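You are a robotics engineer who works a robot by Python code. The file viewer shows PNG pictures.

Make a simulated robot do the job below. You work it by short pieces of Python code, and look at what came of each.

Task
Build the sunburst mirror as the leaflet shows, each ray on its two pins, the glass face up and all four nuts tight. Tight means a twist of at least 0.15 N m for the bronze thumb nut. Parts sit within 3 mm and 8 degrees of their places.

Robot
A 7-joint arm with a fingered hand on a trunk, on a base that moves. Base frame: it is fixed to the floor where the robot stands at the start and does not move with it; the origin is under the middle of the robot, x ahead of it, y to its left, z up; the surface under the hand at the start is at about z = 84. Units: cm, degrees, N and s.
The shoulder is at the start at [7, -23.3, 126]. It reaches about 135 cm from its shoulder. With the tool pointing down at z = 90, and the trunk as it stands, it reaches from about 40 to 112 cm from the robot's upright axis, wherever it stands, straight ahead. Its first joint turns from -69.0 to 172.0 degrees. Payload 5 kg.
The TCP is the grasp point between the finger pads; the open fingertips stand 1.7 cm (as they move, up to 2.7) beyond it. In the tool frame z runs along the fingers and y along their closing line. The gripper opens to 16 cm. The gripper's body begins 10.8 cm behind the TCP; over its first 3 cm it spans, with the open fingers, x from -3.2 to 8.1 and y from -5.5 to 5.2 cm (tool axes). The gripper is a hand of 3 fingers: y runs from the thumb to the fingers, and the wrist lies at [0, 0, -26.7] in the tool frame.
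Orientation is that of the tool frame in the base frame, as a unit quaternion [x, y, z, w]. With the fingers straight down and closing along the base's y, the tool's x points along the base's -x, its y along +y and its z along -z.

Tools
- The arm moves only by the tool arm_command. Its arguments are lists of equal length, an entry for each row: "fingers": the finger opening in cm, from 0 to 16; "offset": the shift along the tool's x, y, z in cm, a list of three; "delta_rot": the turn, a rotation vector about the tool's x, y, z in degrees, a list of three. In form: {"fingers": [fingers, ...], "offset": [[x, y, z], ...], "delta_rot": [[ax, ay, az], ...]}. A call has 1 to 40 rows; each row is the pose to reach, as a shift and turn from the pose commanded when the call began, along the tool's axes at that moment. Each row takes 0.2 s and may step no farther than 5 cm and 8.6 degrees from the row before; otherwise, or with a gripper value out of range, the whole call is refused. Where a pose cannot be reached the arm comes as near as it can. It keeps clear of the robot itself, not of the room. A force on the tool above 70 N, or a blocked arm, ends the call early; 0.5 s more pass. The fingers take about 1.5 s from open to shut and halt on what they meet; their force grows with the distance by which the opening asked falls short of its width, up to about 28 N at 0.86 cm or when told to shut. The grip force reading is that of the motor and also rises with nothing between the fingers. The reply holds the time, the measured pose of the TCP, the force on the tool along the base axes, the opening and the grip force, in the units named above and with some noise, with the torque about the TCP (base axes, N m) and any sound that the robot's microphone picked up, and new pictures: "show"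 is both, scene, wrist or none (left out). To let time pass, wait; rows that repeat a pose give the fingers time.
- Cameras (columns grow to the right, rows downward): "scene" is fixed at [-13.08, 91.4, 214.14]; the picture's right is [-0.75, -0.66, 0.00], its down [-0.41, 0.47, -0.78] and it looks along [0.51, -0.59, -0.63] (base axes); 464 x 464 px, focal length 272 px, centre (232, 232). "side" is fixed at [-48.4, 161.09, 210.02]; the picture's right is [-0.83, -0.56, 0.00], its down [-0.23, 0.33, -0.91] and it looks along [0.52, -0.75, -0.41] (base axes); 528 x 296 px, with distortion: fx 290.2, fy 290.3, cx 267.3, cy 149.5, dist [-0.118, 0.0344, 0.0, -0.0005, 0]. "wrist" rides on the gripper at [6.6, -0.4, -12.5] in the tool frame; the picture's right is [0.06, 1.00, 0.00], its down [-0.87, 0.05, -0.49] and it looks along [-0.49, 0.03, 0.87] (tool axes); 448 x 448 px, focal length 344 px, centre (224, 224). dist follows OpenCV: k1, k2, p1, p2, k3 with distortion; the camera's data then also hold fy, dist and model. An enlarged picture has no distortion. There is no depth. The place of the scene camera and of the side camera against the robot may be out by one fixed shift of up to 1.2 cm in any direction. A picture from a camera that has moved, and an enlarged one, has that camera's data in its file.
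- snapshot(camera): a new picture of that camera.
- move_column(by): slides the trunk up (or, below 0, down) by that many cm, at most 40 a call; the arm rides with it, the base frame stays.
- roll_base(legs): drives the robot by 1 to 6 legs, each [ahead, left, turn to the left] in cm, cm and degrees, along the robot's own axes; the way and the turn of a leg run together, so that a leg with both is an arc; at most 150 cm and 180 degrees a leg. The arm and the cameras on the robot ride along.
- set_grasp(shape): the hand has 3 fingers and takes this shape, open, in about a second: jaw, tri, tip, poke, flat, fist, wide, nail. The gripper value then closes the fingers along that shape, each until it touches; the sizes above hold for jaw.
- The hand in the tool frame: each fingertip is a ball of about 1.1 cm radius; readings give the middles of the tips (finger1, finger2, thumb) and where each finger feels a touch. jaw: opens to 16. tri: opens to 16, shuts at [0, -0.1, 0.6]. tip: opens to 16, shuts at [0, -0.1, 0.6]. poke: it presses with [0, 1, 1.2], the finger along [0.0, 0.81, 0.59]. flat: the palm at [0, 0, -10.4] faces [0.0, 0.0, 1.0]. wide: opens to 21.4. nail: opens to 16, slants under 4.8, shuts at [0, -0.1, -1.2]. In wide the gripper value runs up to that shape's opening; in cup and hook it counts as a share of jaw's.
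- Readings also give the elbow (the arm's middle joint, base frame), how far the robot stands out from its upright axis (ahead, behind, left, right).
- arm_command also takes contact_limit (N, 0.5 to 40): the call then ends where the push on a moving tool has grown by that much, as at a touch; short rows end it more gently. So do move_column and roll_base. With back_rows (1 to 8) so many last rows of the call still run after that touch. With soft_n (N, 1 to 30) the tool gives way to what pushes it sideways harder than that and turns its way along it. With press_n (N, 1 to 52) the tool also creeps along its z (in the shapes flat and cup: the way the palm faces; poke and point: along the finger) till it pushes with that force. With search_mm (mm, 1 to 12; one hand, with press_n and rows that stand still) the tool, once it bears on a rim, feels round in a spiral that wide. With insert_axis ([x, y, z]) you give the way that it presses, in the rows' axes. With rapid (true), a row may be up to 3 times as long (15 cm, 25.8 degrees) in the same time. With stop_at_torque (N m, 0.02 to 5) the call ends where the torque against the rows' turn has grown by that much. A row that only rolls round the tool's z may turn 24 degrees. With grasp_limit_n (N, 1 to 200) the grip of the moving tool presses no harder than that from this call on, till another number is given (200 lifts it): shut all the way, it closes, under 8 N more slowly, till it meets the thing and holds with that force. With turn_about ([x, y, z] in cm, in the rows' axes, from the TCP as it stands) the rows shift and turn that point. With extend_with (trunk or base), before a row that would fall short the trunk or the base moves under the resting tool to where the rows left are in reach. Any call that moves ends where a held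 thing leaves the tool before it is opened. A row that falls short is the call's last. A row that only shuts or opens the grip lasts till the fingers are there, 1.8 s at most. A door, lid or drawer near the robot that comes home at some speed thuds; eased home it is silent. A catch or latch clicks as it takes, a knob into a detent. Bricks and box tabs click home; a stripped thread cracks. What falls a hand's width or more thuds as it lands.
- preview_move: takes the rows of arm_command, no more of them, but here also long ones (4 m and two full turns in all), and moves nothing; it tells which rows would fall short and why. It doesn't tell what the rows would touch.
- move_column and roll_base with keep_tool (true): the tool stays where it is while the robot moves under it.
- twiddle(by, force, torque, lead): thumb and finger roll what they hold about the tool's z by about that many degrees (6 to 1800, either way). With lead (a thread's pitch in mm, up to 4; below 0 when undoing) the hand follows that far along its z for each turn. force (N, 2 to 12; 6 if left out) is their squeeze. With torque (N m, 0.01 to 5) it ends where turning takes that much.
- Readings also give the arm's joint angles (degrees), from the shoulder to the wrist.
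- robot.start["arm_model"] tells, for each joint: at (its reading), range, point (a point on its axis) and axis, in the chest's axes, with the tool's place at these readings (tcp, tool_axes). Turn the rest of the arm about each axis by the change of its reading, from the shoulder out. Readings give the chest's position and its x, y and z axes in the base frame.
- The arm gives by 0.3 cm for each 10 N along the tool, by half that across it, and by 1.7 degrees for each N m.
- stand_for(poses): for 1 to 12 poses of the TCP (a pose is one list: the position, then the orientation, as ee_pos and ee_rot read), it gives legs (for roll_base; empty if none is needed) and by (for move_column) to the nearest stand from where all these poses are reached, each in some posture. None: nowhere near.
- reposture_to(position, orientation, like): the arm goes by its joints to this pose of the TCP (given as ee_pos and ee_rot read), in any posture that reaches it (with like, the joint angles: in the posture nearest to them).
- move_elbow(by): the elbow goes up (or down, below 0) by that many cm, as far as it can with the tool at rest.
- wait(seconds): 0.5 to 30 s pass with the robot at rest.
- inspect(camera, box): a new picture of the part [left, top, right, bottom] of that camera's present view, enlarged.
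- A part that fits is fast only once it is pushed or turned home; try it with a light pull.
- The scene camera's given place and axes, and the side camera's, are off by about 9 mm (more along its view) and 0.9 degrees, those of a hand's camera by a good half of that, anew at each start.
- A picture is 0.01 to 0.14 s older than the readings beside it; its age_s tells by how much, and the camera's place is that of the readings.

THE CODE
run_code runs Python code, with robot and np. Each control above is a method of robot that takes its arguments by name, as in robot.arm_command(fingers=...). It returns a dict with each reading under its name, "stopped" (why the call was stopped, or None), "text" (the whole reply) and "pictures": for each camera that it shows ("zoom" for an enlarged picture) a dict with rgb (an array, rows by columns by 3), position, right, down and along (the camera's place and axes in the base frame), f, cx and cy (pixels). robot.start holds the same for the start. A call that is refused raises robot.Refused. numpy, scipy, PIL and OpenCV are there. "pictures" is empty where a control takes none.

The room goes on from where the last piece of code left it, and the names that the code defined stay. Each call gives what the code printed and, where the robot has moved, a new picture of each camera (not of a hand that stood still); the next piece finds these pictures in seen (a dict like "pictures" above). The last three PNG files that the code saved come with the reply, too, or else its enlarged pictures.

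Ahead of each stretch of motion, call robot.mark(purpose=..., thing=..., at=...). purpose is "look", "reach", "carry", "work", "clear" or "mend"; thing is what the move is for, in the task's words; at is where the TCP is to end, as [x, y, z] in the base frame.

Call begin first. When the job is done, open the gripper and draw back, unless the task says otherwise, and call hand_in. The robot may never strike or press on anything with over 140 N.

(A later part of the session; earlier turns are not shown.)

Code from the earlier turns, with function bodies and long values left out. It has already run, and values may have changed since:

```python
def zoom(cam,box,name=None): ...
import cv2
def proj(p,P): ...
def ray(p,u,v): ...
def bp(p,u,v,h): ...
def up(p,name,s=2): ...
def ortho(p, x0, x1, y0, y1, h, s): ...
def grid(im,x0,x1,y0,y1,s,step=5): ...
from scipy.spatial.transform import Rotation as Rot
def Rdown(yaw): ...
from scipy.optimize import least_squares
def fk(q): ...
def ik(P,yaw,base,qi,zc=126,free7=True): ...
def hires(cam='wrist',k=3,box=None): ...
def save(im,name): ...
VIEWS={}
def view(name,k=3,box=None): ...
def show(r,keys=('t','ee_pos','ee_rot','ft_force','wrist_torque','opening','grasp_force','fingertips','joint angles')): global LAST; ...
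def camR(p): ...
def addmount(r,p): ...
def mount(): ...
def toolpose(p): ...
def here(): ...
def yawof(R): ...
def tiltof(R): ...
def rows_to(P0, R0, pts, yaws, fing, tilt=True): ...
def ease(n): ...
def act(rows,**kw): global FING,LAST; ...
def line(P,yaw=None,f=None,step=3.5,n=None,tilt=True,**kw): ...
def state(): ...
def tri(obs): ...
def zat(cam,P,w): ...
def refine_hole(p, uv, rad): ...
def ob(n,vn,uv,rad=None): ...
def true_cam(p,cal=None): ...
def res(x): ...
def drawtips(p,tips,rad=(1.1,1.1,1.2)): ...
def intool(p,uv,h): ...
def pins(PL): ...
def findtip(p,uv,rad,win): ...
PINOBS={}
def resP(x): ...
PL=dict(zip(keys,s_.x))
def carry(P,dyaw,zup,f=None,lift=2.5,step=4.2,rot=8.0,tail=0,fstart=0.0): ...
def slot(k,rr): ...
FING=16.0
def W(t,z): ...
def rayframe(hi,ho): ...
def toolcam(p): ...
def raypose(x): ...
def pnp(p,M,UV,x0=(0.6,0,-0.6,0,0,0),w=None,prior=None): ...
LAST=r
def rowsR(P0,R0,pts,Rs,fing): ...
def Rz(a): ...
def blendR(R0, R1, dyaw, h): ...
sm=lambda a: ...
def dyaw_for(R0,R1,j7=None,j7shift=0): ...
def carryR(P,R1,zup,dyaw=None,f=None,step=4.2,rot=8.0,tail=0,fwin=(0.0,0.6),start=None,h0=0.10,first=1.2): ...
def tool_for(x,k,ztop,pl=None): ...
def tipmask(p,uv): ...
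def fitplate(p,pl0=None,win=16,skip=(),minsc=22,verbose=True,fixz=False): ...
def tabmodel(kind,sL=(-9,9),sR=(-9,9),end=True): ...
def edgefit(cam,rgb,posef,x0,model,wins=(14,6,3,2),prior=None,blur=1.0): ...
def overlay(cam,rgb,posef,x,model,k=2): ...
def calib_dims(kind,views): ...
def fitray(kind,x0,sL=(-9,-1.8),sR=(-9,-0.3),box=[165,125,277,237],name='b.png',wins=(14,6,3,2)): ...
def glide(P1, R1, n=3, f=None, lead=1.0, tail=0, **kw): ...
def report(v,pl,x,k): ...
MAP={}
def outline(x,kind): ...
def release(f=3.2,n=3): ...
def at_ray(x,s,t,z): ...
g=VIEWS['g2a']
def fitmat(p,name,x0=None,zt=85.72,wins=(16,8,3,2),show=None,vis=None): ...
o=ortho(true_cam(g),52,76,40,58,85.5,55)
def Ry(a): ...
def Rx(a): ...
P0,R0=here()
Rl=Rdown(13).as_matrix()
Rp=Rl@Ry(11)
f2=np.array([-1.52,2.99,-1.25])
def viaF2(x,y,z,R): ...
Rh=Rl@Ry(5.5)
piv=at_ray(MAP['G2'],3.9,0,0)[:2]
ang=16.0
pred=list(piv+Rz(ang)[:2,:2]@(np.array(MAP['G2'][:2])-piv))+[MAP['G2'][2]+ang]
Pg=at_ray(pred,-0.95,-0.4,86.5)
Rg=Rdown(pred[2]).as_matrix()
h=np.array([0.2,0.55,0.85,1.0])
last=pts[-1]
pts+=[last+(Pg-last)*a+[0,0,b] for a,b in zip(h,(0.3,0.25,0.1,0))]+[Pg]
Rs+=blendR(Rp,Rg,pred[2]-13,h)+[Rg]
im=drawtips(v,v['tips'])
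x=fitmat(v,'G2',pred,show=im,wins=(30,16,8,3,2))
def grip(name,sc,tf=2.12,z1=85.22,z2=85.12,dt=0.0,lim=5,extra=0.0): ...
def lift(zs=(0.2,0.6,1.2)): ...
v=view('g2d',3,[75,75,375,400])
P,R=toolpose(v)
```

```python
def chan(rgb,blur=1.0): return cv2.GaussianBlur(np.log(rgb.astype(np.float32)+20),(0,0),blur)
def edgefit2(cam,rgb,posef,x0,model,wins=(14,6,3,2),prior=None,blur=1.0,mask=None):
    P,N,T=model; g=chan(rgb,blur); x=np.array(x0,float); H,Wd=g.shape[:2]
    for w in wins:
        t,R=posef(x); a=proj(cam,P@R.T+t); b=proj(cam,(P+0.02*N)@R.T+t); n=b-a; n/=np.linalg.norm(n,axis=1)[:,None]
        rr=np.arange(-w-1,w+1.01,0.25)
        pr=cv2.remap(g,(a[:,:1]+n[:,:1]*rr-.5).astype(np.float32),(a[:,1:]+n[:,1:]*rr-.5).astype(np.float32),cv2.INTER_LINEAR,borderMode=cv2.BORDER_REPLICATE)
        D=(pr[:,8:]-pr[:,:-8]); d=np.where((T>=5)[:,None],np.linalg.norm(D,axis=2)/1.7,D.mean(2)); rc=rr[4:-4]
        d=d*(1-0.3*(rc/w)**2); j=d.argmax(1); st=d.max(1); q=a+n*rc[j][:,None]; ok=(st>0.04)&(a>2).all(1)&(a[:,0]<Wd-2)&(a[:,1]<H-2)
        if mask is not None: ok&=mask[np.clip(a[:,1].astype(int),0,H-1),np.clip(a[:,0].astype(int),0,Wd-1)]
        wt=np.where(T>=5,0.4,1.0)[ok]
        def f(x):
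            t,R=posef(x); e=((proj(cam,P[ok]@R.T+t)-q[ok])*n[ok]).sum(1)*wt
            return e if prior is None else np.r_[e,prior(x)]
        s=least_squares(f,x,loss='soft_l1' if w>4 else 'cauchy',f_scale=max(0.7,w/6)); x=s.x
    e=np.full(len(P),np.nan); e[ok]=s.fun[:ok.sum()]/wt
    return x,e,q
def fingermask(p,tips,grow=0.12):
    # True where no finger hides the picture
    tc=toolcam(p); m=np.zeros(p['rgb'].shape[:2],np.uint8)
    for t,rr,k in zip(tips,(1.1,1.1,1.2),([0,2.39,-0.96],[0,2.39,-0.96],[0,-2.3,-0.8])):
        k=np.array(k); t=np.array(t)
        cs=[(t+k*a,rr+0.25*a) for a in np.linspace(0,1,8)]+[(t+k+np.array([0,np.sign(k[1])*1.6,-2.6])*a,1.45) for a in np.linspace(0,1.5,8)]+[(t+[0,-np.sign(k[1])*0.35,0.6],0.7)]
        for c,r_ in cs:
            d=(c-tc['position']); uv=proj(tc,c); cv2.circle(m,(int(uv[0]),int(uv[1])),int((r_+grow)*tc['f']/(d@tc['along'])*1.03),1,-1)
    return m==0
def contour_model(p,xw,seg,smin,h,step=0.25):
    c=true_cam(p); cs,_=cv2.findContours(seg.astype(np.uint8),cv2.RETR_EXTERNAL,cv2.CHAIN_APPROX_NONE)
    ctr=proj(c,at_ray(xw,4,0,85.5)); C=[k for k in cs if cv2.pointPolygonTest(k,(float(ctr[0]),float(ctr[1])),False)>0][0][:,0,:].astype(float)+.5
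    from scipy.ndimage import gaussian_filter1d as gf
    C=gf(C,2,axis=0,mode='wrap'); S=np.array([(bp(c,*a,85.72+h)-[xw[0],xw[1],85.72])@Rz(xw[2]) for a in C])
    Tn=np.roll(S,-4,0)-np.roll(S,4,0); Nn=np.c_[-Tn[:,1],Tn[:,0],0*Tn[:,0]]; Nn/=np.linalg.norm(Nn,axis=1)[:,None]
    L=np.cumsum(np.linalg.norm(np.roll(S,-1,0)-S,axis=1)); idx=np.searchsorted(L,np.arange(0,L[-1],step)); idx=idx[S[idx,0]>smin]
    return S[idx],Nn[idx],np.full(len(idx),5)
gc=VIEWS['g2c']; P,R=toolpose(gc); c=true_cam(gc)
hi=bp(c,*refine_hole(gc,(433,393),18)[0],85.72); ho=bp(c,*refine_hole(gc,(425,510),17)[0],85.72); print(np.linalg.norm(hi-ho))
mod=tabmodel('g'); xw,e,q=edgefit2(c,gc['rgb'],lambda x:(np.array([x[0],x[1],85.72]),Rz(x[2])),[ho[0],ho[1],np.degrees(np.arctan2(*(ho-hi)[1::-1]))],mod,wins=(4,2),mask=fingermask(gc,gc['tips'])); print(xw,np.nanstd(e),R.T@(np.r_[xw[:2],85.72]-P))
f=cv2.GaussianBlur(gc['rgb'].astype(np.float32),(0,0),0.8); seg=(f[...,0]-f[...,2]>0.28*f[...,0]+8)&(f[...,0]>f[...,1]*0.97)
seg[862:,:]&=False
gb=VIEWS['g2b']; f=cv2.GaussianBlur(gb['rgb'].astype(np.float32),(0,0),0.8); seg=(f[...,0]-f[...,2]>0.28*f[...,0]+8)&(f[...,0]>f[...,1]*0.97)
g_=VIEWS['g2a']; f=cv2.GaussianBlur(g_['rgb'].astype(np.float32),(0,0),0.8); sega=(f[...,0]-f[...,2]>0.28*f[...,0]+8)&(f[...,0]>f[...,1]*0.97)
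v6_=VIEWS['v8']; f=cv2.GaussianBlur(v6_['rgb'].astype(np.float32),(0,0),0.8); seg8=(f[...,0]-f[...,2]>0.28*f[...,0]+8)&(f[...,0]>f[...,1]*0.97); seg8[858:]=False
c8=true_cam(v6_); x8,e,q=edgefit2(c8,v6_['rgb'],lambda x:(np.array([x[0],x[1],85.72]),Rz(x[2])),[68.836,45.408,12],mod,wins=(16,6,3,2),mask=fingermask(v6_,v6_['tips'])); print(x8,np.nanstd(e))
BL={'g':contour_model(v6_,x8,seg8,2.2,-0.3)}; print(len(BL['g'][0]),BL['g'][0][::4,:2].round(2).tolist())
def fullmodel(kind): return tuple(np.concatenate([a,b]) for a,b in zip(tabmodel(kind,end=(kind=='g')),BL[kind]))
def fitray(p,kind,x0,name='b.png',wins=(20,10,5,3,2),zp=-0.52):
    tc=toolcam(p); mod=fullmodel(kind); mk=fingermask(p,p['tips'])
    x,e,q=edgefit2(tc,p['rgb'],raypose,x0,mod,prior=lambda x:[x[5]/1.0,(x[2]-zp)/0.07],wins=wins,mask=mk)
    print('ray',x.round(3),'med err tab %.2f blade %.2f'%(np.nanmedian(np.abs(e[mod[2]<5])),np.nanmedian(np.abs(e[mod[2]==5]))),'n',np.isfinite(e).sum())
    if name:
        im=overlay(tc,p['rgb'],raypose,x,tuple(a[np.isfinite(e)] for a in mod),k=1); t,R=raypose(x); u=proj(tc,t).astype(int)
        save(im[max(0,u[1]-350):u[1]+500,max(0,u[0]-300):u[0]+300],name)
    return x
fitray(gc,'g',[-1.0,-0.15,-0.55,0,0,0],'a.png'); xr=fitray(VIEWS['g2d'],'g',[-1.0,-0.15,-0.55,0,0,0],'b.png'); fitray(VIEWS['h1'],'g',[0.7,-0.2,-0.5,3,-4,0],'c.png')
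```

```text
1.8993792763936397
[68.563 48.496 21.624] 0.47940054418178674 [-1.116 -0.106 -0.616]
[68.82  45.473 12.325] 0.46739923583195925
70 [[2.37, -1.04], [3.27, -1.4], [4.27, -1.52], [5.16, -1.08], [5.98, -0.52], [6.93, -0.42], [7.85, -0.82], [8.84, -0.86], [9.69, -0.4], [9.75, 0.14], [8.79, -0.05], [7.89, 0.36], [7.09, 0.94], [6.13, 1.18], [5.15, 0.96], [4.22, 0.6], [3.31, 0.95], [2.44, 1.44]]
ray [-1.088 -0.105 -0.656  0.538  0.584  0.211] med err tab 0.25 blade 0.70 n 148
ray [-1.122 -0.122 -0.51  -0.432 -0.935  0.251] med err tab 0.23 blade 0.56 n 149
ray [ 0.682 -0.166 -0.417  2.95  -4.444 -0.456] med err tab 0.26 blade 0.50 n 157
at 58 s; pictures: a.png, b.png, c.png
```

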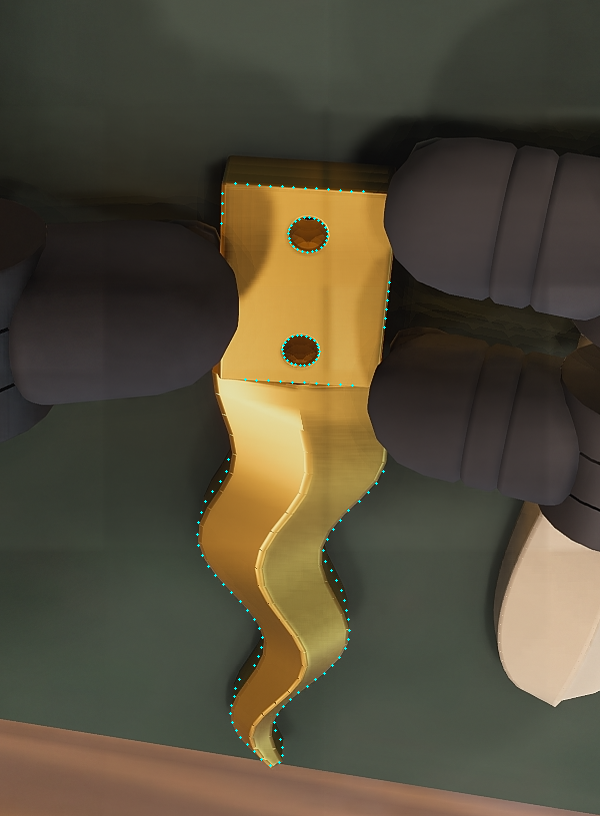

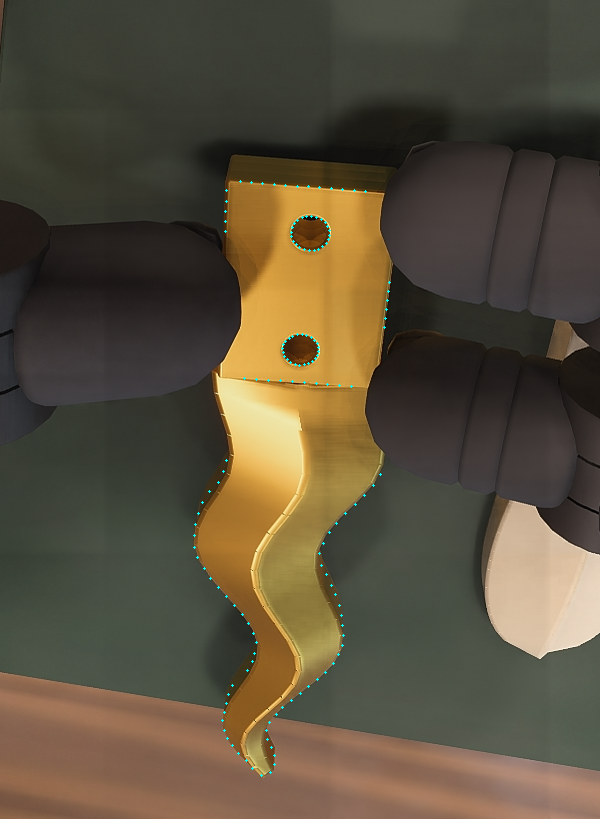

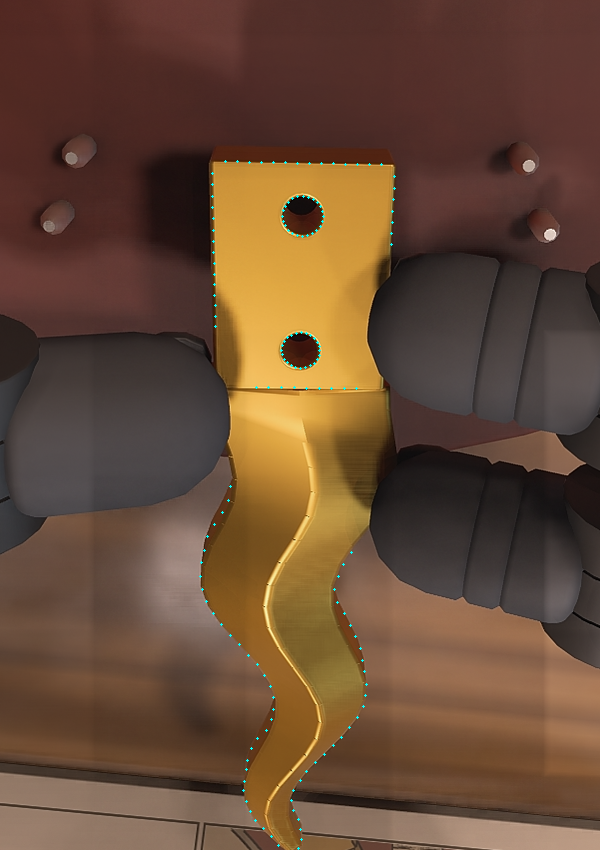

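```python
PL.update(cx=70.86,cy=19.93,ph=16.95,z=86.87)
PLACED={0:'g'}
def studs(pl=None):
    pl=PL if pl is None else pl
    return np.array([[pl['cx']+6*np.cos(np.radians(pl['ph']+45+90*i)),pl['cy']+6*np.sin(np.radians(pl['ph']+45+90*i))] for i in range(4)])
def carryR(P,R1,zup,dyaw=None,f=None,step=4.3,rot=8.2,tail=0,fwin=(0.0,0.6),start=None,r0=1.2,r1=2.5,first=1.2,zpre=0.0):
    P0,R0=here() if start is None else start; P=np.array(P,float); f=FING if f is None else f
    if dyaw is None: dyaw=dyaw_for(R0,R1)
    D=np.linalg.norm((P-P0)[:2]); E=max(D,abs(dyaw)*0.2,1e-3)
    h=np.r_[np.zeros(30),0.5-0.5*np.cos(np.linspace(0,np.pi,900))]
    g=lambda d,r:np.sqrt(np.clip(1-(1-np.clip(d/r,0,1))**2,0,1))
    z=P0[2]+zpre+(zup-P0[2]-zpre)*g(h*E,max(r0,zup-P0[2]-zpre))+(P[2]-zup)*(1-g((1-h)*E,r1)); z[:30]=P0[2]+zpre*np.linspace(0,1,30)
    pts=np.c_[P0[0]+(P[0]-P0[0])*h,P0[1]+(P[1]-P0[1])*h,z]; ya=dyaw*h
    dl=np.linalg.norm(np.diff(pts,axis=0),axis=1); S=np.r_[0,np.cumsum(dl)]
    vmax=np.minimum(step,np.minimum(np.sqrt(first**2*0.5+1.8*S[1:]),np.sqrt(0.3+2.0*(S[-1]-S[1:]))))
    ds=np.maximum(dl/vmax,np.abs(np.diff(ya))/rot); L=np.r_[0,np.cumsum(ds+1e-6)]; n=int(np.ceil(L[-1])); Li=np.arange(1,n+1)/n*L[-1]
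    Pn=np.stack([np.interp(Li,L,pts[:,i]) for i in range(3)],1); Rs=blendR(R0,R1,dyaw,np.interp(Li,L,h))
    F=FING+(f-FING)*np.clip((Li/L[-1]-fwin[0])/(fwin[1]-fwin[0]),0,1)
    return rowsR(P0,R0,list(Pn)+[Pn[-1]]*tail,Rs+[Rs[-1]]*tail,list(F)+[F[-1]]*tail)
def check(rows,x=None,kind='g'):
    # least gap between the studs and the fingers or the held ray along the rows
    P0,R0=here(); offs=np.vstack([[0,0,0],rows['offset']]); rots=Rot.from_rotvec(np.vstack([[0,0,0],rows['delta_rot']]),degrees=True)
    from scipy.spatial.transform import Slerp
    sl=Slerp(np.arange(len(offs)),rots); best=9; F=np.r_[FING,rows['fingers']]
    for a in np.arange(0,len(offs)-1+1e-6,0.125):
        P=P0+R0@np.array([np.interp(a,np.arange(len(offs)),offs[:,i]) for i in range(3)]); R=R0@sl(a).as_matrix(); f=max(np.interp(a,np.arange(len(offs)),F),1.8)
        S=[([xx,0.96+f/2+2.39*b,-1.24-0.96*b],1.1+0.25*b) for xx in (1.5,-1.5) for b in (0,.5,1)]+[([0,-1.3-f/2-2.3*b,-1.26-0.8*b],1.2+0.15*b) for b in (0,.5,1)]
        if x is not None:
            t,Rr=raypose(x); S+=[(t+Rr@[s_,tt,-0.9],0.1) for s_ in np.arange(-2.55,10 if kind=='g' else 7,0.5) for tt in (-1.15,-0.6,0,0.6,1.15)]
        C=np.array([s[0] for s in S])@R.T+P; rr=np.array([s[1] for s in S])
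        for st in studs():
            dh=np.maximum(np.linalg.norm(C[:,:2]-st,axis=1)-0.3,0); dz=np.maximum(C[:,2]-88.8,0); best=min(best,(np.hypot(dh,dz)-rr).min())
    return round(float(best),2)
def to_slot(k,x,ztop=88.6,zup=90.4,dyaw=None,go=True,**kw):
    P1,R1=tool_for(x,k,ztop); rows=carryR(P1,R1,zup,dyaw=dyaw,tail=1,**kw)
    pv=robot.preview_move(**rows)['text']; c=check(rows,x,'gc'[k%2]); print(len(rows['offset']),'rows; stud gap',c,';',pv.split('\n')[0])
    if not go or c<0.4 or not pv.startswith('every row'): print(pv); return None
    robot.mark(purpose='carry',thing=('gold ray','cream ray')[k%2],at=[float(P1[0]),float(P1[1]),86.5])
    r=act(rows); state(); return r
def look_slot(k,x,name,pl0=None,save_to='a.png'):
    v=view(name,3); pl,good=fitplate(v,pl0,skip=tuple(PLACED)+(k,)); PINOBS[name]=good
    x=fitray(v,'gc'[k%2],x,None); im=overlay(toolcam(v),v['rgb'],raypose,x,fullmodel('gc'[k%2]),k=1)
    for j,q in good.items(): cv2.circle(im,(int(q[0]),int(q[1])),12,(0,255,0),1)
    if save_to: save(im[:1200],save_to)
    d,e=report(v,pl,x,k); return pl,x,d,e
r=to_slot(2,xr,zpre=0.3)
pl,xr,d,e=look_slot(2,xr,'g2e')
```

```text
11 rows; stud gap 1.17 ; every row is in reach
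t 61.2 stop None P [75.2  27.7  87.98] yaw 62.21 tilt [-0.28 -0.97] F [0.6, 0.4, 0.7] T [0.02, 0.0, -0.01] open 1.73 gf 5.8 q [112.4, 32.3, -125.1, 109.0, -63.9, 10.6, 20.9]
   tips [[1.52, 1.92, -1.18], [-1.52, 1.86, -1.18], [0.04, -2.11, -1.24]] {'touch': [[1.51, 1.16, -0.37], [-2.15, 1.24, -0.26], [-0.71, -1.31, -0.22]]}
plate [70.855 19.95  16.807 86.814] n 6 / 6 rms 0.97
ray [-1.119 -0.138 -0.528 -0.893 -1.885  1.949] med err tab 0.47 blade 0.77 n 146
ray 2 vs pin: ds -0.149 dt -0.299 top above pin tip 1.676 | yaw -0.5 pitch -0.9 roll 1.7
at 61 s; pictures: scene, wrist, side, a.png
```

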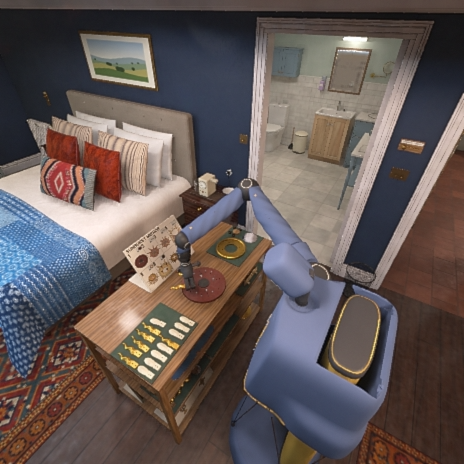

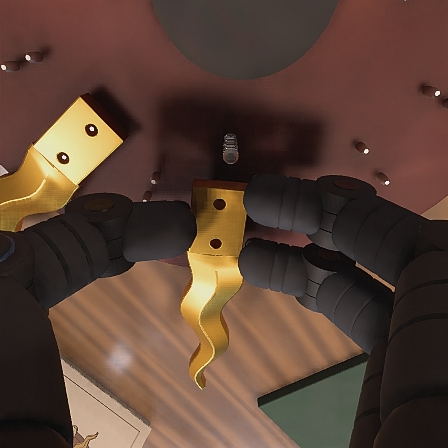

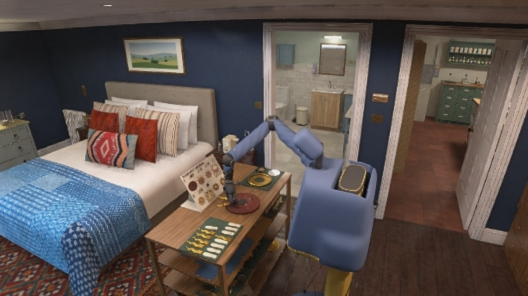

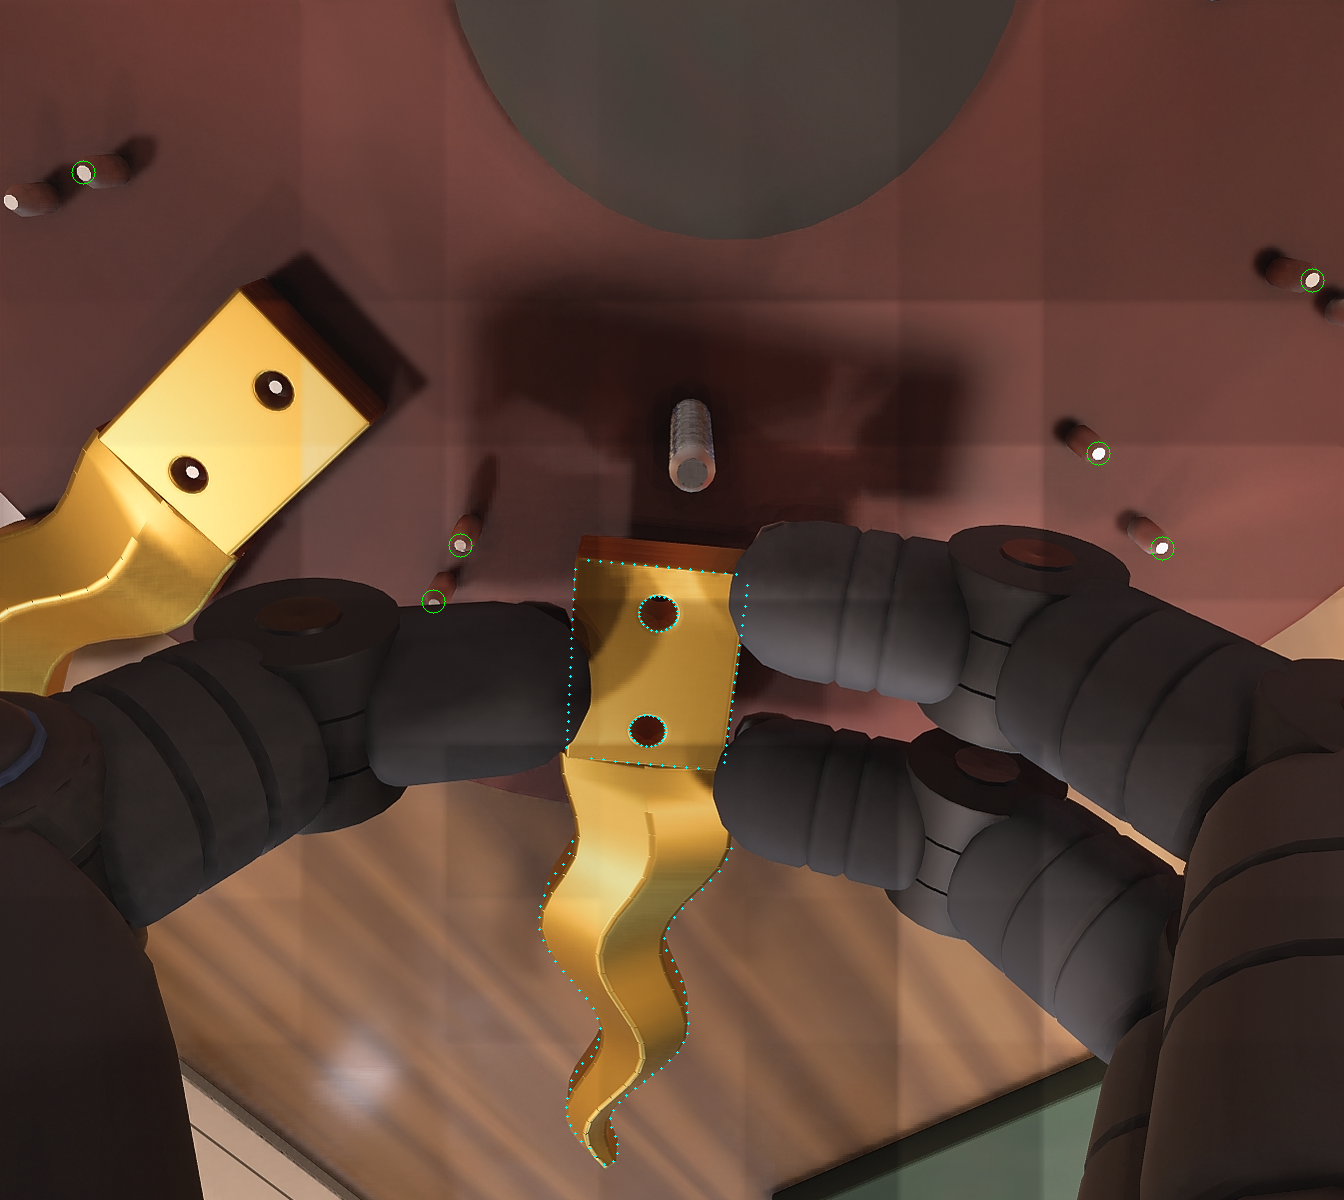

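```python
def fitplate(p,pl0=None,win=26,skip=(),minsc=18,verbose=True):
    pl=dict(PL if pl0 is None else pl0); c=true_cam(p); H,Wd=p['rgb'].shape[:2]; mk=fingermask(p,p['tips'],0.15)
    for it,w in enumerate((win,6)):
        Pn=pins(pl); ob_={}
        for j,X in enumerate(Pn):
            if j//2 in skip: continue
            d=(X-c['position'])@c['along']
            if d<3: continue
            uv=proj(c,X); rad=0.095*p['f']/d
            if not(rad*2<uv[0]<Wd-rad*2 and rad*2<uv[1]<H-rad*2): continue
            q,sc=findtip(p,uv,rad,w)
            if q is not None and sc>minsc and 0<=q[0]<Wd and 0<=q[1]<H and mk[int(q[1]),int(q[0])]: ob_[j]=q
        def f(x):
            q=dict(pl,cx=x[0],cy=x[1],ph=x[2],z=x[3]); Pn=pins(q)
            return np.r_[np.concatenate([proj(c,Pn[j])-uv for j,uv in ob_.items()]),(x[3]-PL['z'])/0.1]
        x0=[pl['cx'],pl['cy'],pl['ph'],pl['z']]
        if it==0:   # start from the commonest shift
            sh=np.array([bp(c,*uv,pl['z'])[:2]-Pn[j][:2] for j,uv in ob_.items()]); n=[(np.linalg.norm(sh-a,axis=1)<0.12).sum() for a in sh]
            a=sh[np.argmax(n)]; a=sh[np.linalg.norm(sh-a,axis=1)<0.12].mean(0); x0[0]+=a[0]; x0[1]+=a[1]
        s=least_squares(f,x0,loss='cauchy',f_scale=2.0)
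        pl.update(cx=s.x[0],cy=s.x[1],ph=s.x[2],z=s.x[3])
    e=np.linalg.norm(s.fun[:-1].reshape(-1,2),axis=1); good={j:uv for (j,uv),a in zip(ob_.items(),e) if a<3}
    if verbose: print('plate',s.x.round(3),'n',len(good),'/',len(ob_),'rms %.2f'%np.sqrt((e[e<3]**2).mean()))
    return pl,good
def fitray(p,kind,x0,name='b.png',wins=(20,10,5,3,2),zp=-0.52):
    tc=toolcam(p); mod=fullmodel(kind); mk=fingermask(p,p['tips']); x0=np.array(x0,float); x0[5]=0
    x,e,q=edgefit2(tc,p['rgb'],raypose,x0,mod,prior=lambda x:[x[5]/0.25,(x[2]-zp)/0.06],wins=wins,mask=mk)
    print('ray',x.round(3),'med err tab %.2f blade %.2f'%(np.nanmedian(np.abs(e[mod[2]<5])),np.nanmedian(np.abs(e[mod[2]==5]))),'n',np.isfinite(e).sum())
    if name:
        im=overlay(tc,p['rgb'],raypose,x,tuple(a[np.isfinite(e)] for a in mod),k=1); t,R=raypose(x); u=proj(tc,t).astype(int)
        save(im[max(0,u[1]-350):u[1]+500,max(0,u[0]-300):u[0]+300],name)
    return x
def look_slot(k,x,name,pl0=None,save_to='a.png',wins=(20,10,5,3,2),seated=False):
    v=view(name,3); pl,good=fitplate(v,pl0,skip=() if seated else (k,)); PINOBS[name]=good
    x=fitray(v,'gc'[k%2],x,None,wins=wins); im=overlay(toolcam(v),v['rgb'],raypose,x,fullmodel('gc'[k%2]),k=1)
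    for j,q in good.items(): cv2.circle(im,(int(q[0]),int(q[1])),12,(0,255,0),1)
    if save_to: save(cv2.resize(im[:1200],None,fx=0.75,fy=0.75,interpolation=cv2.INTER_AREA),save_to)
    d,e=report(v,pl,x,k); return pl,x,d,e
def insert(k,x,pl,ztop=0.3,press=3,n=4,nrows=4):
    P1,R1=tool_for(x,k,pl['z']+ztop,pl); r=glide(P1,R1,n,lead=0.25)
    if press:
        P0,R0=here(); z=[[0,0,0]]*nrows
        r=act(dict(fingers=[0]*nrows,offset=z,delta_rot=z),press_n=press,insert_axis=[float(a) for a in R0.T@np.array([0,0,-1.])])
    state(); return r
v=VIEWS['g2e']; pl,good=fitplate(v,skip=(2,)); xr=fitray(v,'g',xr,None); report(v,pl,xr,2)
P1,R1=tool_for(xr,2,pl['z']+1.25,pl); r=glide(P1,R1,2); state()
pl,xr,d,e=look_slot(2,xr,'g2f',pl,'b.png',wins=(6,3,2))
if np.hypot(d[0],d[1])<0.12:
    r=insert(2,xr,pl); pl,x2,d,e=look_slot(2,xr,'g2g',pl,'a.png',seated=True)
```

```text
plate [70.856 19.952 16.822 86.814] n 7 / 7 rms 0.33
ray [-1.122 -0.138 -0.524 -0.883 -1.902  1.808] med err tab 0.48 blade 0.73 n 145
ray 2 vs pin: ds -0.149 dt -0.302 top above pin tip 1.671 | yaw -0.5 pitch -0.9 roll 1.6
t 62.1 stop None P [74.98 28.02 87.74] yaw 62.80 tilt [ 0.71 -2.36] F [-0.5, 0.2, 0.3] T [-0.03, 0.01, -0.04] open 1.73 gf 5.0 q [112.3, 31.2, -125.3, 109.5, -64.5, 9.1, 21.8]
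   tips [[1.52, 1.92, -1.18], [-1.52, 1.86, -1.18], [0.04, -2.11, -1.24]] {'touch': [[1.53, 1.21, -0.33], [-2.1, 1.07, -0.19], [-0.71, -1.26, -0.17]]}
plate [70.898 19.924 17.009 86.92 ] n 7 / 7 rms 0.38
ray [-1.073 -0.143 -0.6   -0.935 -1.535  2.368] med err tab 0.35 blade 0.79 n 146
ray 2 vs pin: ds -0.008 dt 0.082 top above pin tip 1.386 | yaw -0.1 pitch 0.2 roll 0.6
t 64.1 stop None P [74.95 27.91 86.58] yaw 63.21 tilt [ 1.31 -2.4 ] F [0.2, 1.4, 3.7] T [-0.06, 0.04, 0.01] open 1.75 gf 5.1 q [111.4, 31.2, -125.5, 109.5, -64.0, 7.6, 21.3]
   tips [[1.49, 1.81, -1.21], [-1.52, 1.86, -1.18], [0.04, -2.11, -1.24]] {'mean force': [-0.14, 0.03, 1.6], 'touch': [[1.51, 1.09, -0.38], [-2.09, 1.25, -0.2], [-0.45, -1.38, -0.34]]}
plate [70.762 19.895 16.872 86.946] n 6 / 6 rms 0.45
ray [-1.062 -0.169 -0.638 -0.983 -0.459  3.844] med err tab 0.38 blade 0.87 n 145
ray 2 vs pin: ds -0.040 dt -0.036 top above pin tip 0.244 | yaw 0.4 pitch 1.1 roll 1.6
at 64 s; pictures: scene, wrist, side, b.png, a.png
```

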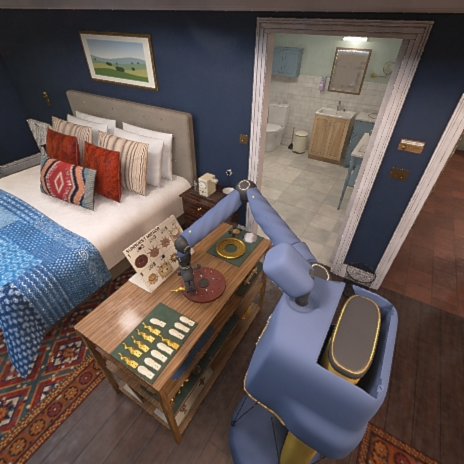

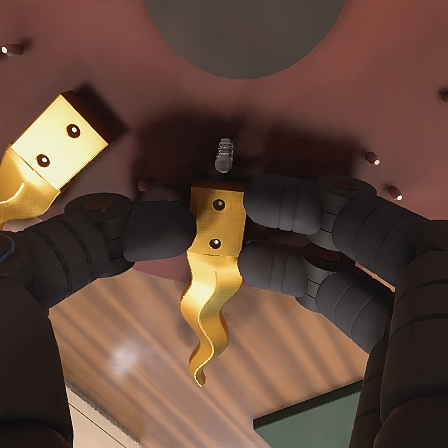

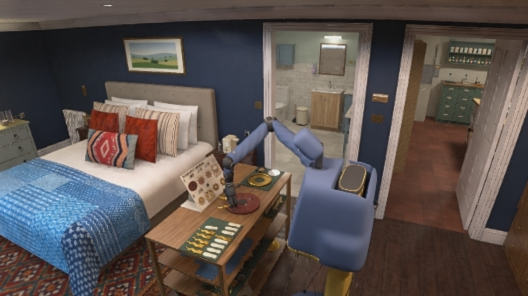

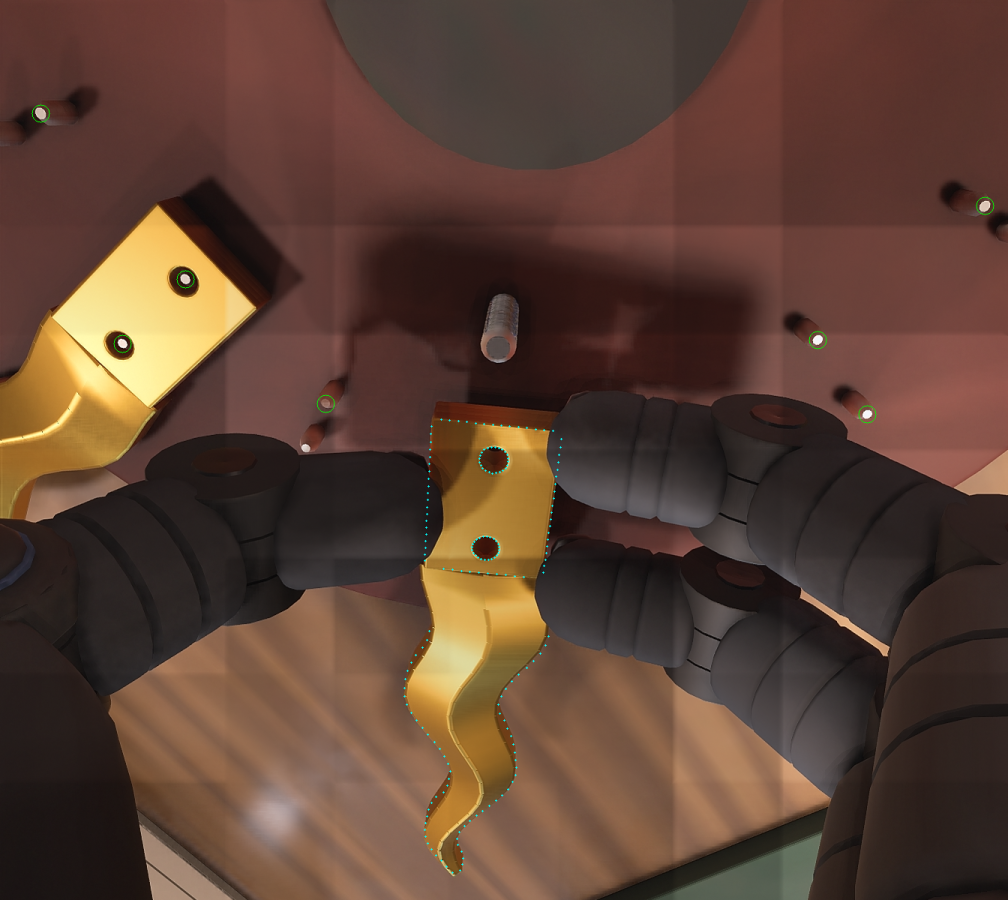

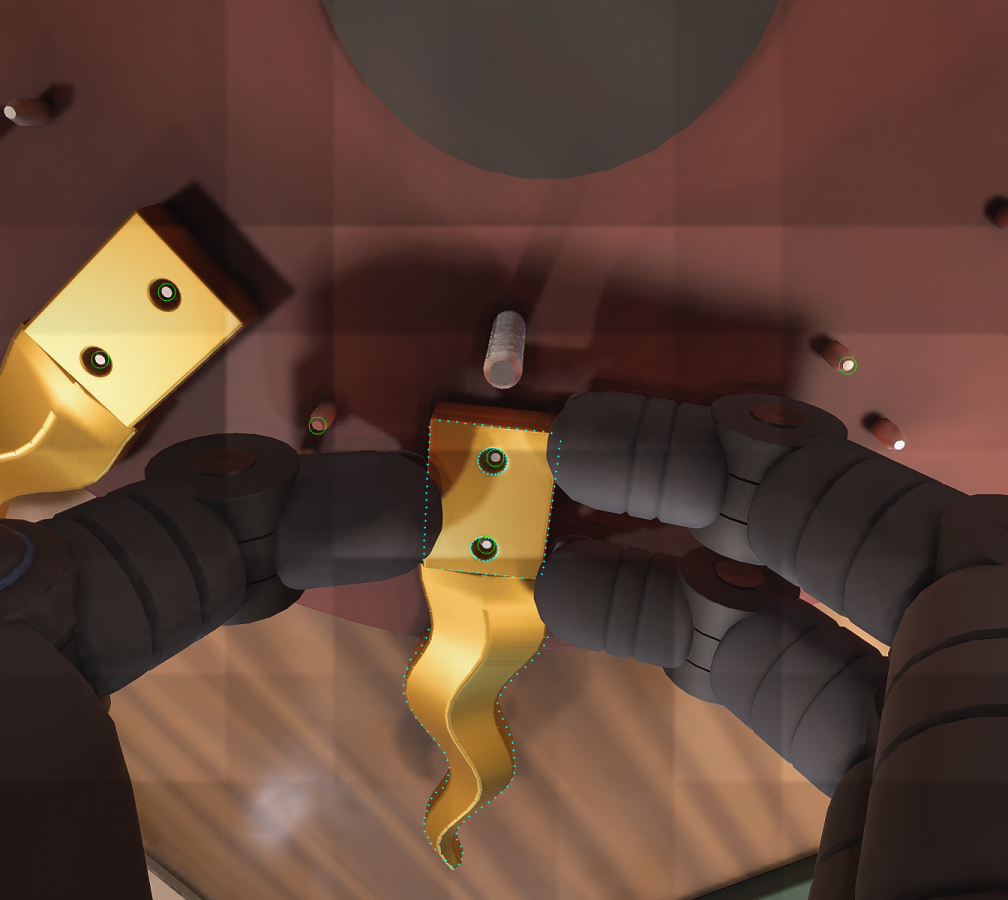

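```python
def fitray(p,kind,x0,name='b.png',wins=(20,10,5,3,2),zp=-0.53):
    tc=toolcam(p); mod=fullmodel(kind); mk=fingermask(p,p['tips']); x0=np.array(x0,float)[:5]
    pf=lambda x:raypose(np.r_[x,0.0])
    x,e,q=edgefit2(tc,p['rgb'],pf,x0,mod,prior=lambda x:[(x[2]-zp)/0.1]*4,wins=wins,mask=mk); x=np.r_[x,0.0]
    print('ray',x.round(3),'med err tab %.2f blade %.2f'%(np.nanmedian(np.abs(e[mod[2]<5])),np.nanmedian(np.abs(e[mod[2]==5]))),'n',np.isfinite(e).sum())
    if name:
        im=overlay(tc,p['rgb'],raypose,x,tuple(a[np.isfinite(e)] for a in mod),k=1); t,R=raypose(x); u=proj(tc,t).astype(int)
        save(im[max(0,u[1]-350):u[1]+500,max(0,u[0]-300):u[0]+300],name)
    return x
def fitmat(p,name,x0=None,zt=85.72,wins=(30,16,8,3,2),show=None):
    kind=name[0].lower(); c=true_cam(p); mod=tabmodel(kind,end=(kind=='g')); mk=fingermask(p,p['tips'])
    posef=lambda x:(np.array([x[0],x[1],zt]),Rz(x[2]))
    x,e,q=edgefit2(c,p['rgb'],posef,MAP[name] if x0 is None else x0,mod,wins=wins,mask=mk)
    print(name,x.round(2),'moved',(x-MAP[name]).round(2),'med err %.2f'%np.nanmedian(np.abs(e)),'n',np.isfinite(e).sum())
    if show is not None:
        t,R=posef(x)
        for a in proj(c,mod[0]@R.T+t): cv2.circle(show,(int(a[0]),int(a[1])),1,(0,255,255),-1)
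    return [float(a) for a in x],float(np.nanmedian(np.abs(e)))
def to_ray(name,sc,f=2.5,tf=2.08,z=86.7,dyaw=None,zup=90.3):
    x=MAP[name]; P1=at_ray(x,sc,tf-(0.98+f/2),z); R1=Rdown(x[2]).as_matrix()
    rows=carryR(P1,R1,zup,f=f,tail=1,first=2.0,zpre=0.8,fwin=(0.2,0.6),dyaw=dyaw)
    pv=robot.preview_move(**rows)['text']; c=check(rows); print(len(rows['offset']),'rows; stud gap',c,';',pv.split('\n')[0])
    if c<0.2 or not pv.startswith('every row'): print(pv); return None
    robot.mark(purpose='reach',thing={'G':'gold ray','C':'cream ray'}[name[0]],at=[float(P1[0]),float(P1[1]),85.15])
    r=act(rows); state(); return r
def look_ray(name,vn,out='a.png'):
    v=view(vn,3); im=drawtips(v,v['tips']); x,e=fitmat(v,name,show=im); save(cv2.resize(im,None,fx=0.75,fy=0.75,interpolation=cv2.INTER_AREA),out); return x,e
def let_go(k,f=3.0):
    P0,R0=here(); robot.mark(purpose='clear',thing=('gold ray','cream ray')[k%2],at=[float(P0[0]),float(P0[1]),90.3]); PLACED[k]='gc'[k%2]
    return release(f)
r=let_go(2); r=to_ray('G3',-1.0)
x,e=look_ray('G3','g3a'); up(zat('scene',[71,20,86],70),'c.png',1)
```

```text
13 rows; stud gap 1.48 ; every row is in reach
t 70.0 stop None P [65.39 58.51 86.62] yaw 10.54 tilt [-0.   -0.21] F [-0.5, -0.3, 1.4] T [-0.02, 0.01, 0.01] open 2.5 gf 0.1 q [102.6, 6.1, -110.6, 99.3, -69.4, 9.2, 92.0]
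   tips [[1.49, 2.36, -1.18], [-1.51, 2.27, -1.21], [0.06, -2.44, -1.33]] {}
G3 [66.28 58.63 11.7 ] moved [ 0.02 -0.13  0.91] med err 0.27 n 112
at 70 s; pictures: scene, wrist, side, a.png, c.png
```

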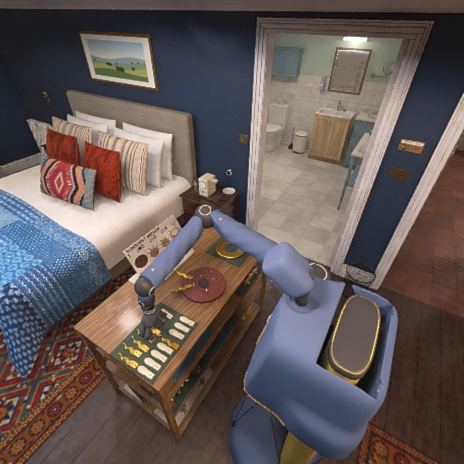

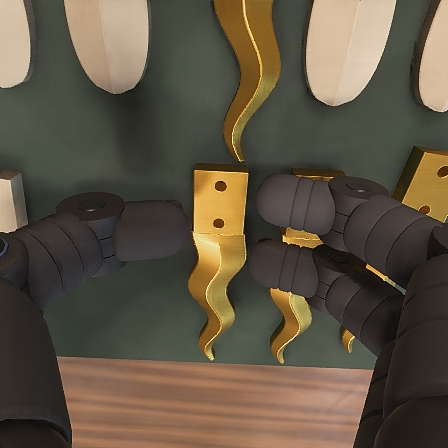

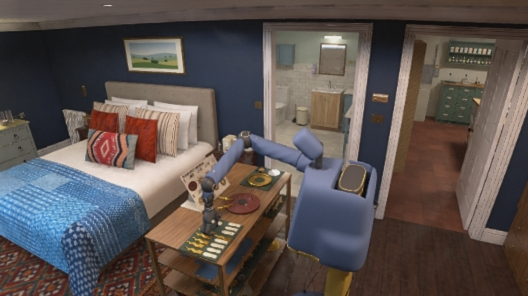

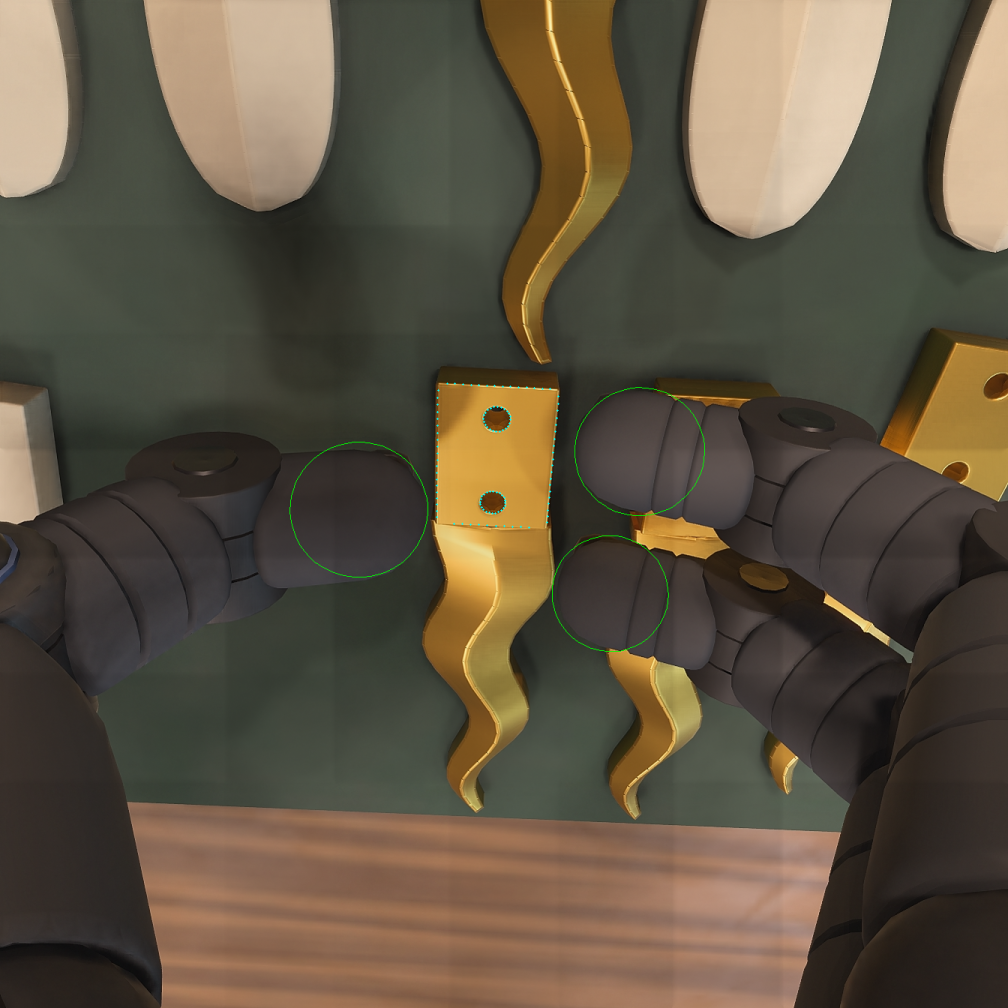

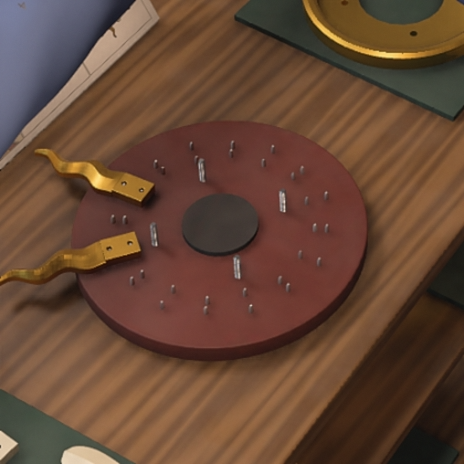

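```python
MAP['G3']=x
def grip(name,sc,tf=2.08,z1=85.22,z2=85.13,dt=0.0,lim=5,nd=3):
    x=MAP[name]; P0,R0=here(); yf=np.mean([LAST['fingertips'][0][1],LAST['fingertips'][1][1]]); R1=Rdown(x[2]).as_matrix()
    t=tf-yf; zs=[P0[2]+(z1-P0[2])*a for a in (0.35,0.75,1.0,1.0)]
    pts=[at_ray(x,sc,t,z) for z in zs]+[at_ray(x,sc,t+dt*a,z1+(z2-z1)*b) for a,b in ((0.4,0.2),(0.8,0.6),(1,1),(1,1),(1,1))]
    Rs=blendR(R0,R1,(x[2]-yawof(R0)+180)%360-180,[0.8]+[1]*8)
    r=act(rowsR(P0,R0,pts,Rs,[FING]*4+[0]*5),grasp_limit_n=lim); state(); return r
def lift_look(name,k,vn,x0=(-1.0,-0.15,-0.53,0,0,0),out='b.png'):
    xy,a=slot(k,9.2); robot.mark(purpose='carry',thing={'G':'gold ray','C':'cream ray'}[name[0]],at=[float(xy[0]),float(xy[1]),86.5])
    r=lift(); state()
    v=view(vn,3,[75,75,375,420]); return fitray(v,name[0].lower(),x0,out)
r=grip('G3',-0.9)
xr=lift_look('G3',4,'g3b',(-0.9,-0.15,-0.53,0,0,0))
```

```text
t 72.3 stop None P [65.28 58.25 85.22] yaw 11.51 tilt [-0.2  -0.15] F [-0.4, -0.3, 2.6] T [0.02, 0.0, 0.02] open 1.79 gf 5.1 q [101.7, 6.3, -111.2, 99.2, -68.8, 8.3, 90.8]
   tips [[1.48, 1.87, -1.27], [-1.46, 1.92, -1.17], [-0.09, -2.07, -1.29]] {'mean force': [-0.14, -0.36, 2.81], 'touch': [[1.51, 1.03, -0.47], [-2.0, 1.88, -0.28], [-0.43, -1.24, -0.36]]}
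t 73.5 stop None P [65.26 58.46 86.26] yaw 11.38 tilt [-0.08 -0.16] F [0.1, 0.0, 0.3] T [-0.01, 0.03, -0.02] open 1.79 gf 5.0 q [102.3, 6.4, -110.6, 99.4, -69.4, 8.9, 90.9]
   tips [[1.43, 1.76, -1.16], [-1.46, 1.92, -1.17], [-0.09, -2.07, -1.29]] {'touch': [[1.59, 1.12, -0.31], [-2.09, 1.17, -0.2], [-0.55, -1.36, -0.26]]}
ray [-0.91  -0.13  -0.56  -0.746 -0.806  0.   ] med err tab 0.25 blade 0.54 n 148
at 74 s; pictures: scene, wrist, side, b.png
```

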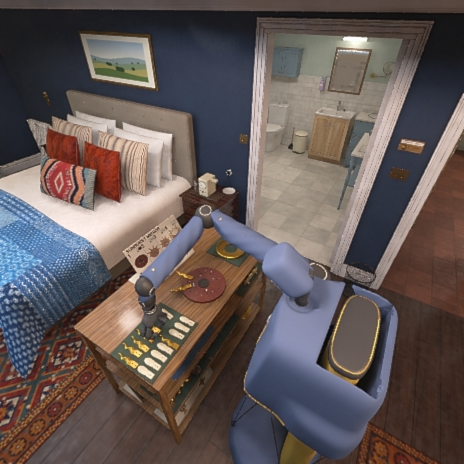

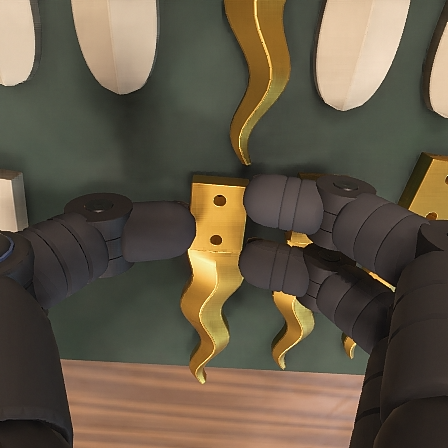

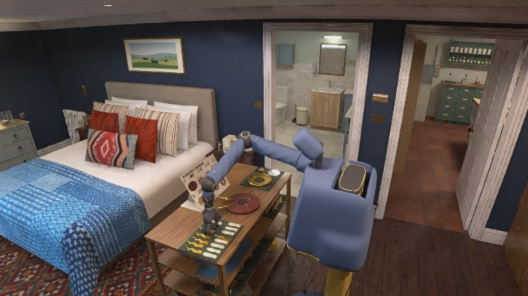

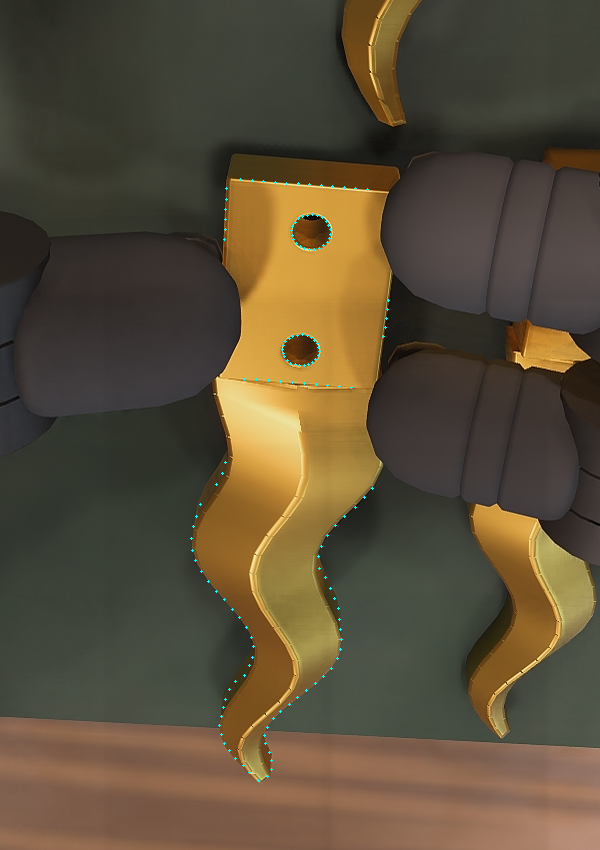

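```python
def place(k,x,tag,dyaw=None,ztop=88.45,seat=0.3,press=3,moved=False):
    if not moved:
        r=to_slot(k,x,ztop=ztop,dyaw=dyaw)
        if r is None or r['stopped']: return None
    pl,x,d,e=look_slot(k,x,tag+'h',None,'b.png')
    if len(PINOBS[tag+'h'])<4: print('too few pins'); return pl,x,False
    if np.hypot(d[0],d[1])>0.22 or abs(e[0])>2.5 or abs(e[1])>3:
        P1,R1=tool_for(x,k,pl['z']+1.25,pl); r=glide(P1,R1,2); state()
        pl,x,d,e=look_slot(k,x,tag+'i',pl,'b.png',wins=(6,3,2))
        if np.hypot(d[0],d[1])>0.15: return pl,x,False
    r=insert(k,x,pl,ztop=seat,press=press,n=5 if d[2]>1.45 else 4)
    pl,x2,d,e=look_slot(k,x,tag+'s',pl,'a.png',seated=True,wins=(10,5,3,2))
    return pl,x2,True
res_=place(4,xr,'g3')
```

```text
16 rows; stud gap 2.09 ; every row is in reach
t 77.0 stop None P [68.28 28.4  87.72] yaw 107.84 tilt [ 0.26 -0.39] F [0.1, 0.4, -0.3] T [0.01, -0.01, 0.01] open 1.82 gf 4.8 q [115.0, 32.2, -127.5, 118.7, -60.4, 7.2, -16.3]
   tips [[1.43, 1.76, -1.16], [-1.46, 1.92, -1.17], [-0.09, -2.07, -1.29]] {'touch': [[1.62, 1.15, -0.31], [-2.08, 1.19, -0.22], [-0.58, -1.33, -0.27]]}
plate [70.872 20.001 16.998 86.802] n 7 / 7 rms 0.54
ray [-0.979 -0.138 -0.459 -0.719 -1.156  0.   ] med err tab 0.46 blade 0.76 n 147
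ray 4 vs pin: ds -0.391 dt -0.103 top above pin tip 1.365 | yaw 0.1 pitch -0.7 roll -0.1
t 77.6 stop None P [68.12 28.73 87.59] yaw 107.72 tilt [ 0.07 -1.23] F [0.2, -0.7, -0.5] T [-0.03, -0.01, 0.01] open 1.8 gf 4.9 q [114.8, 31.3, -127.4, 118.4, -60.9, 7.4, -15.7]
   tips [[1.43, 1.76, -1.16], [-1.46, 1.92, -1.17], [-0.09, -2.07, -1.29]] {'touch': [[1.57, 1.13, -0.33], [-2.11, 1.17, -0.29], [-0.61, -1.35, -0.31]]}
plate [70.83  19.948 16.871 86.746] n 7 / 7 rms 0.54
ray [-0.975 -0.154 -0.462 -0.868 -1.896  0.   ] med err tab 0.47 blade 0.80 n 147
ray 4 vs pin: ds 0.012 dt -0.100 top above pin tip 1.286 | yaw -0.0 pitch -0.7 roll 0.3
t 79.7 stop None P [68.05 28.75 86.64] yaw 107.77 tilt [ 0.75 -1.88] F [-1.5, -0.2, 2.9] T [-0.03, 0.0, 0.0] open 1.83 gf 5.2 q [113.8, 30.7, -127.6, 118.5, -61.0, 5.7, -15.2]
   tips [[1.43, 1.76, -1.16], [-1.46, 1.92, -1.17], [-0.09, -2.07, -1.29]] {'mean force': [0.59, -0.05, 0.58], 'touch': [[1.56, 0.99, -0.34], [-2.14, 1.24, -0.3], [-0.49, -1.28, -0.38]]}
plate [70.914 19.972 16.929 87.005] n 7 / 7 rms 0.49
ray [-0.969 -0.161 -0.484 -0.712 -1.641  0.   ] med err tab 0.48 blade 0.72 n 148
ray 4 vs pin: ds 0.059 dt 0.033 top above pin tip 0.089 | yaw 0.1 pitch 0.4 roll -0.2
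at 80 s; pictures: scene, wrist, side, b.png, a.png
```

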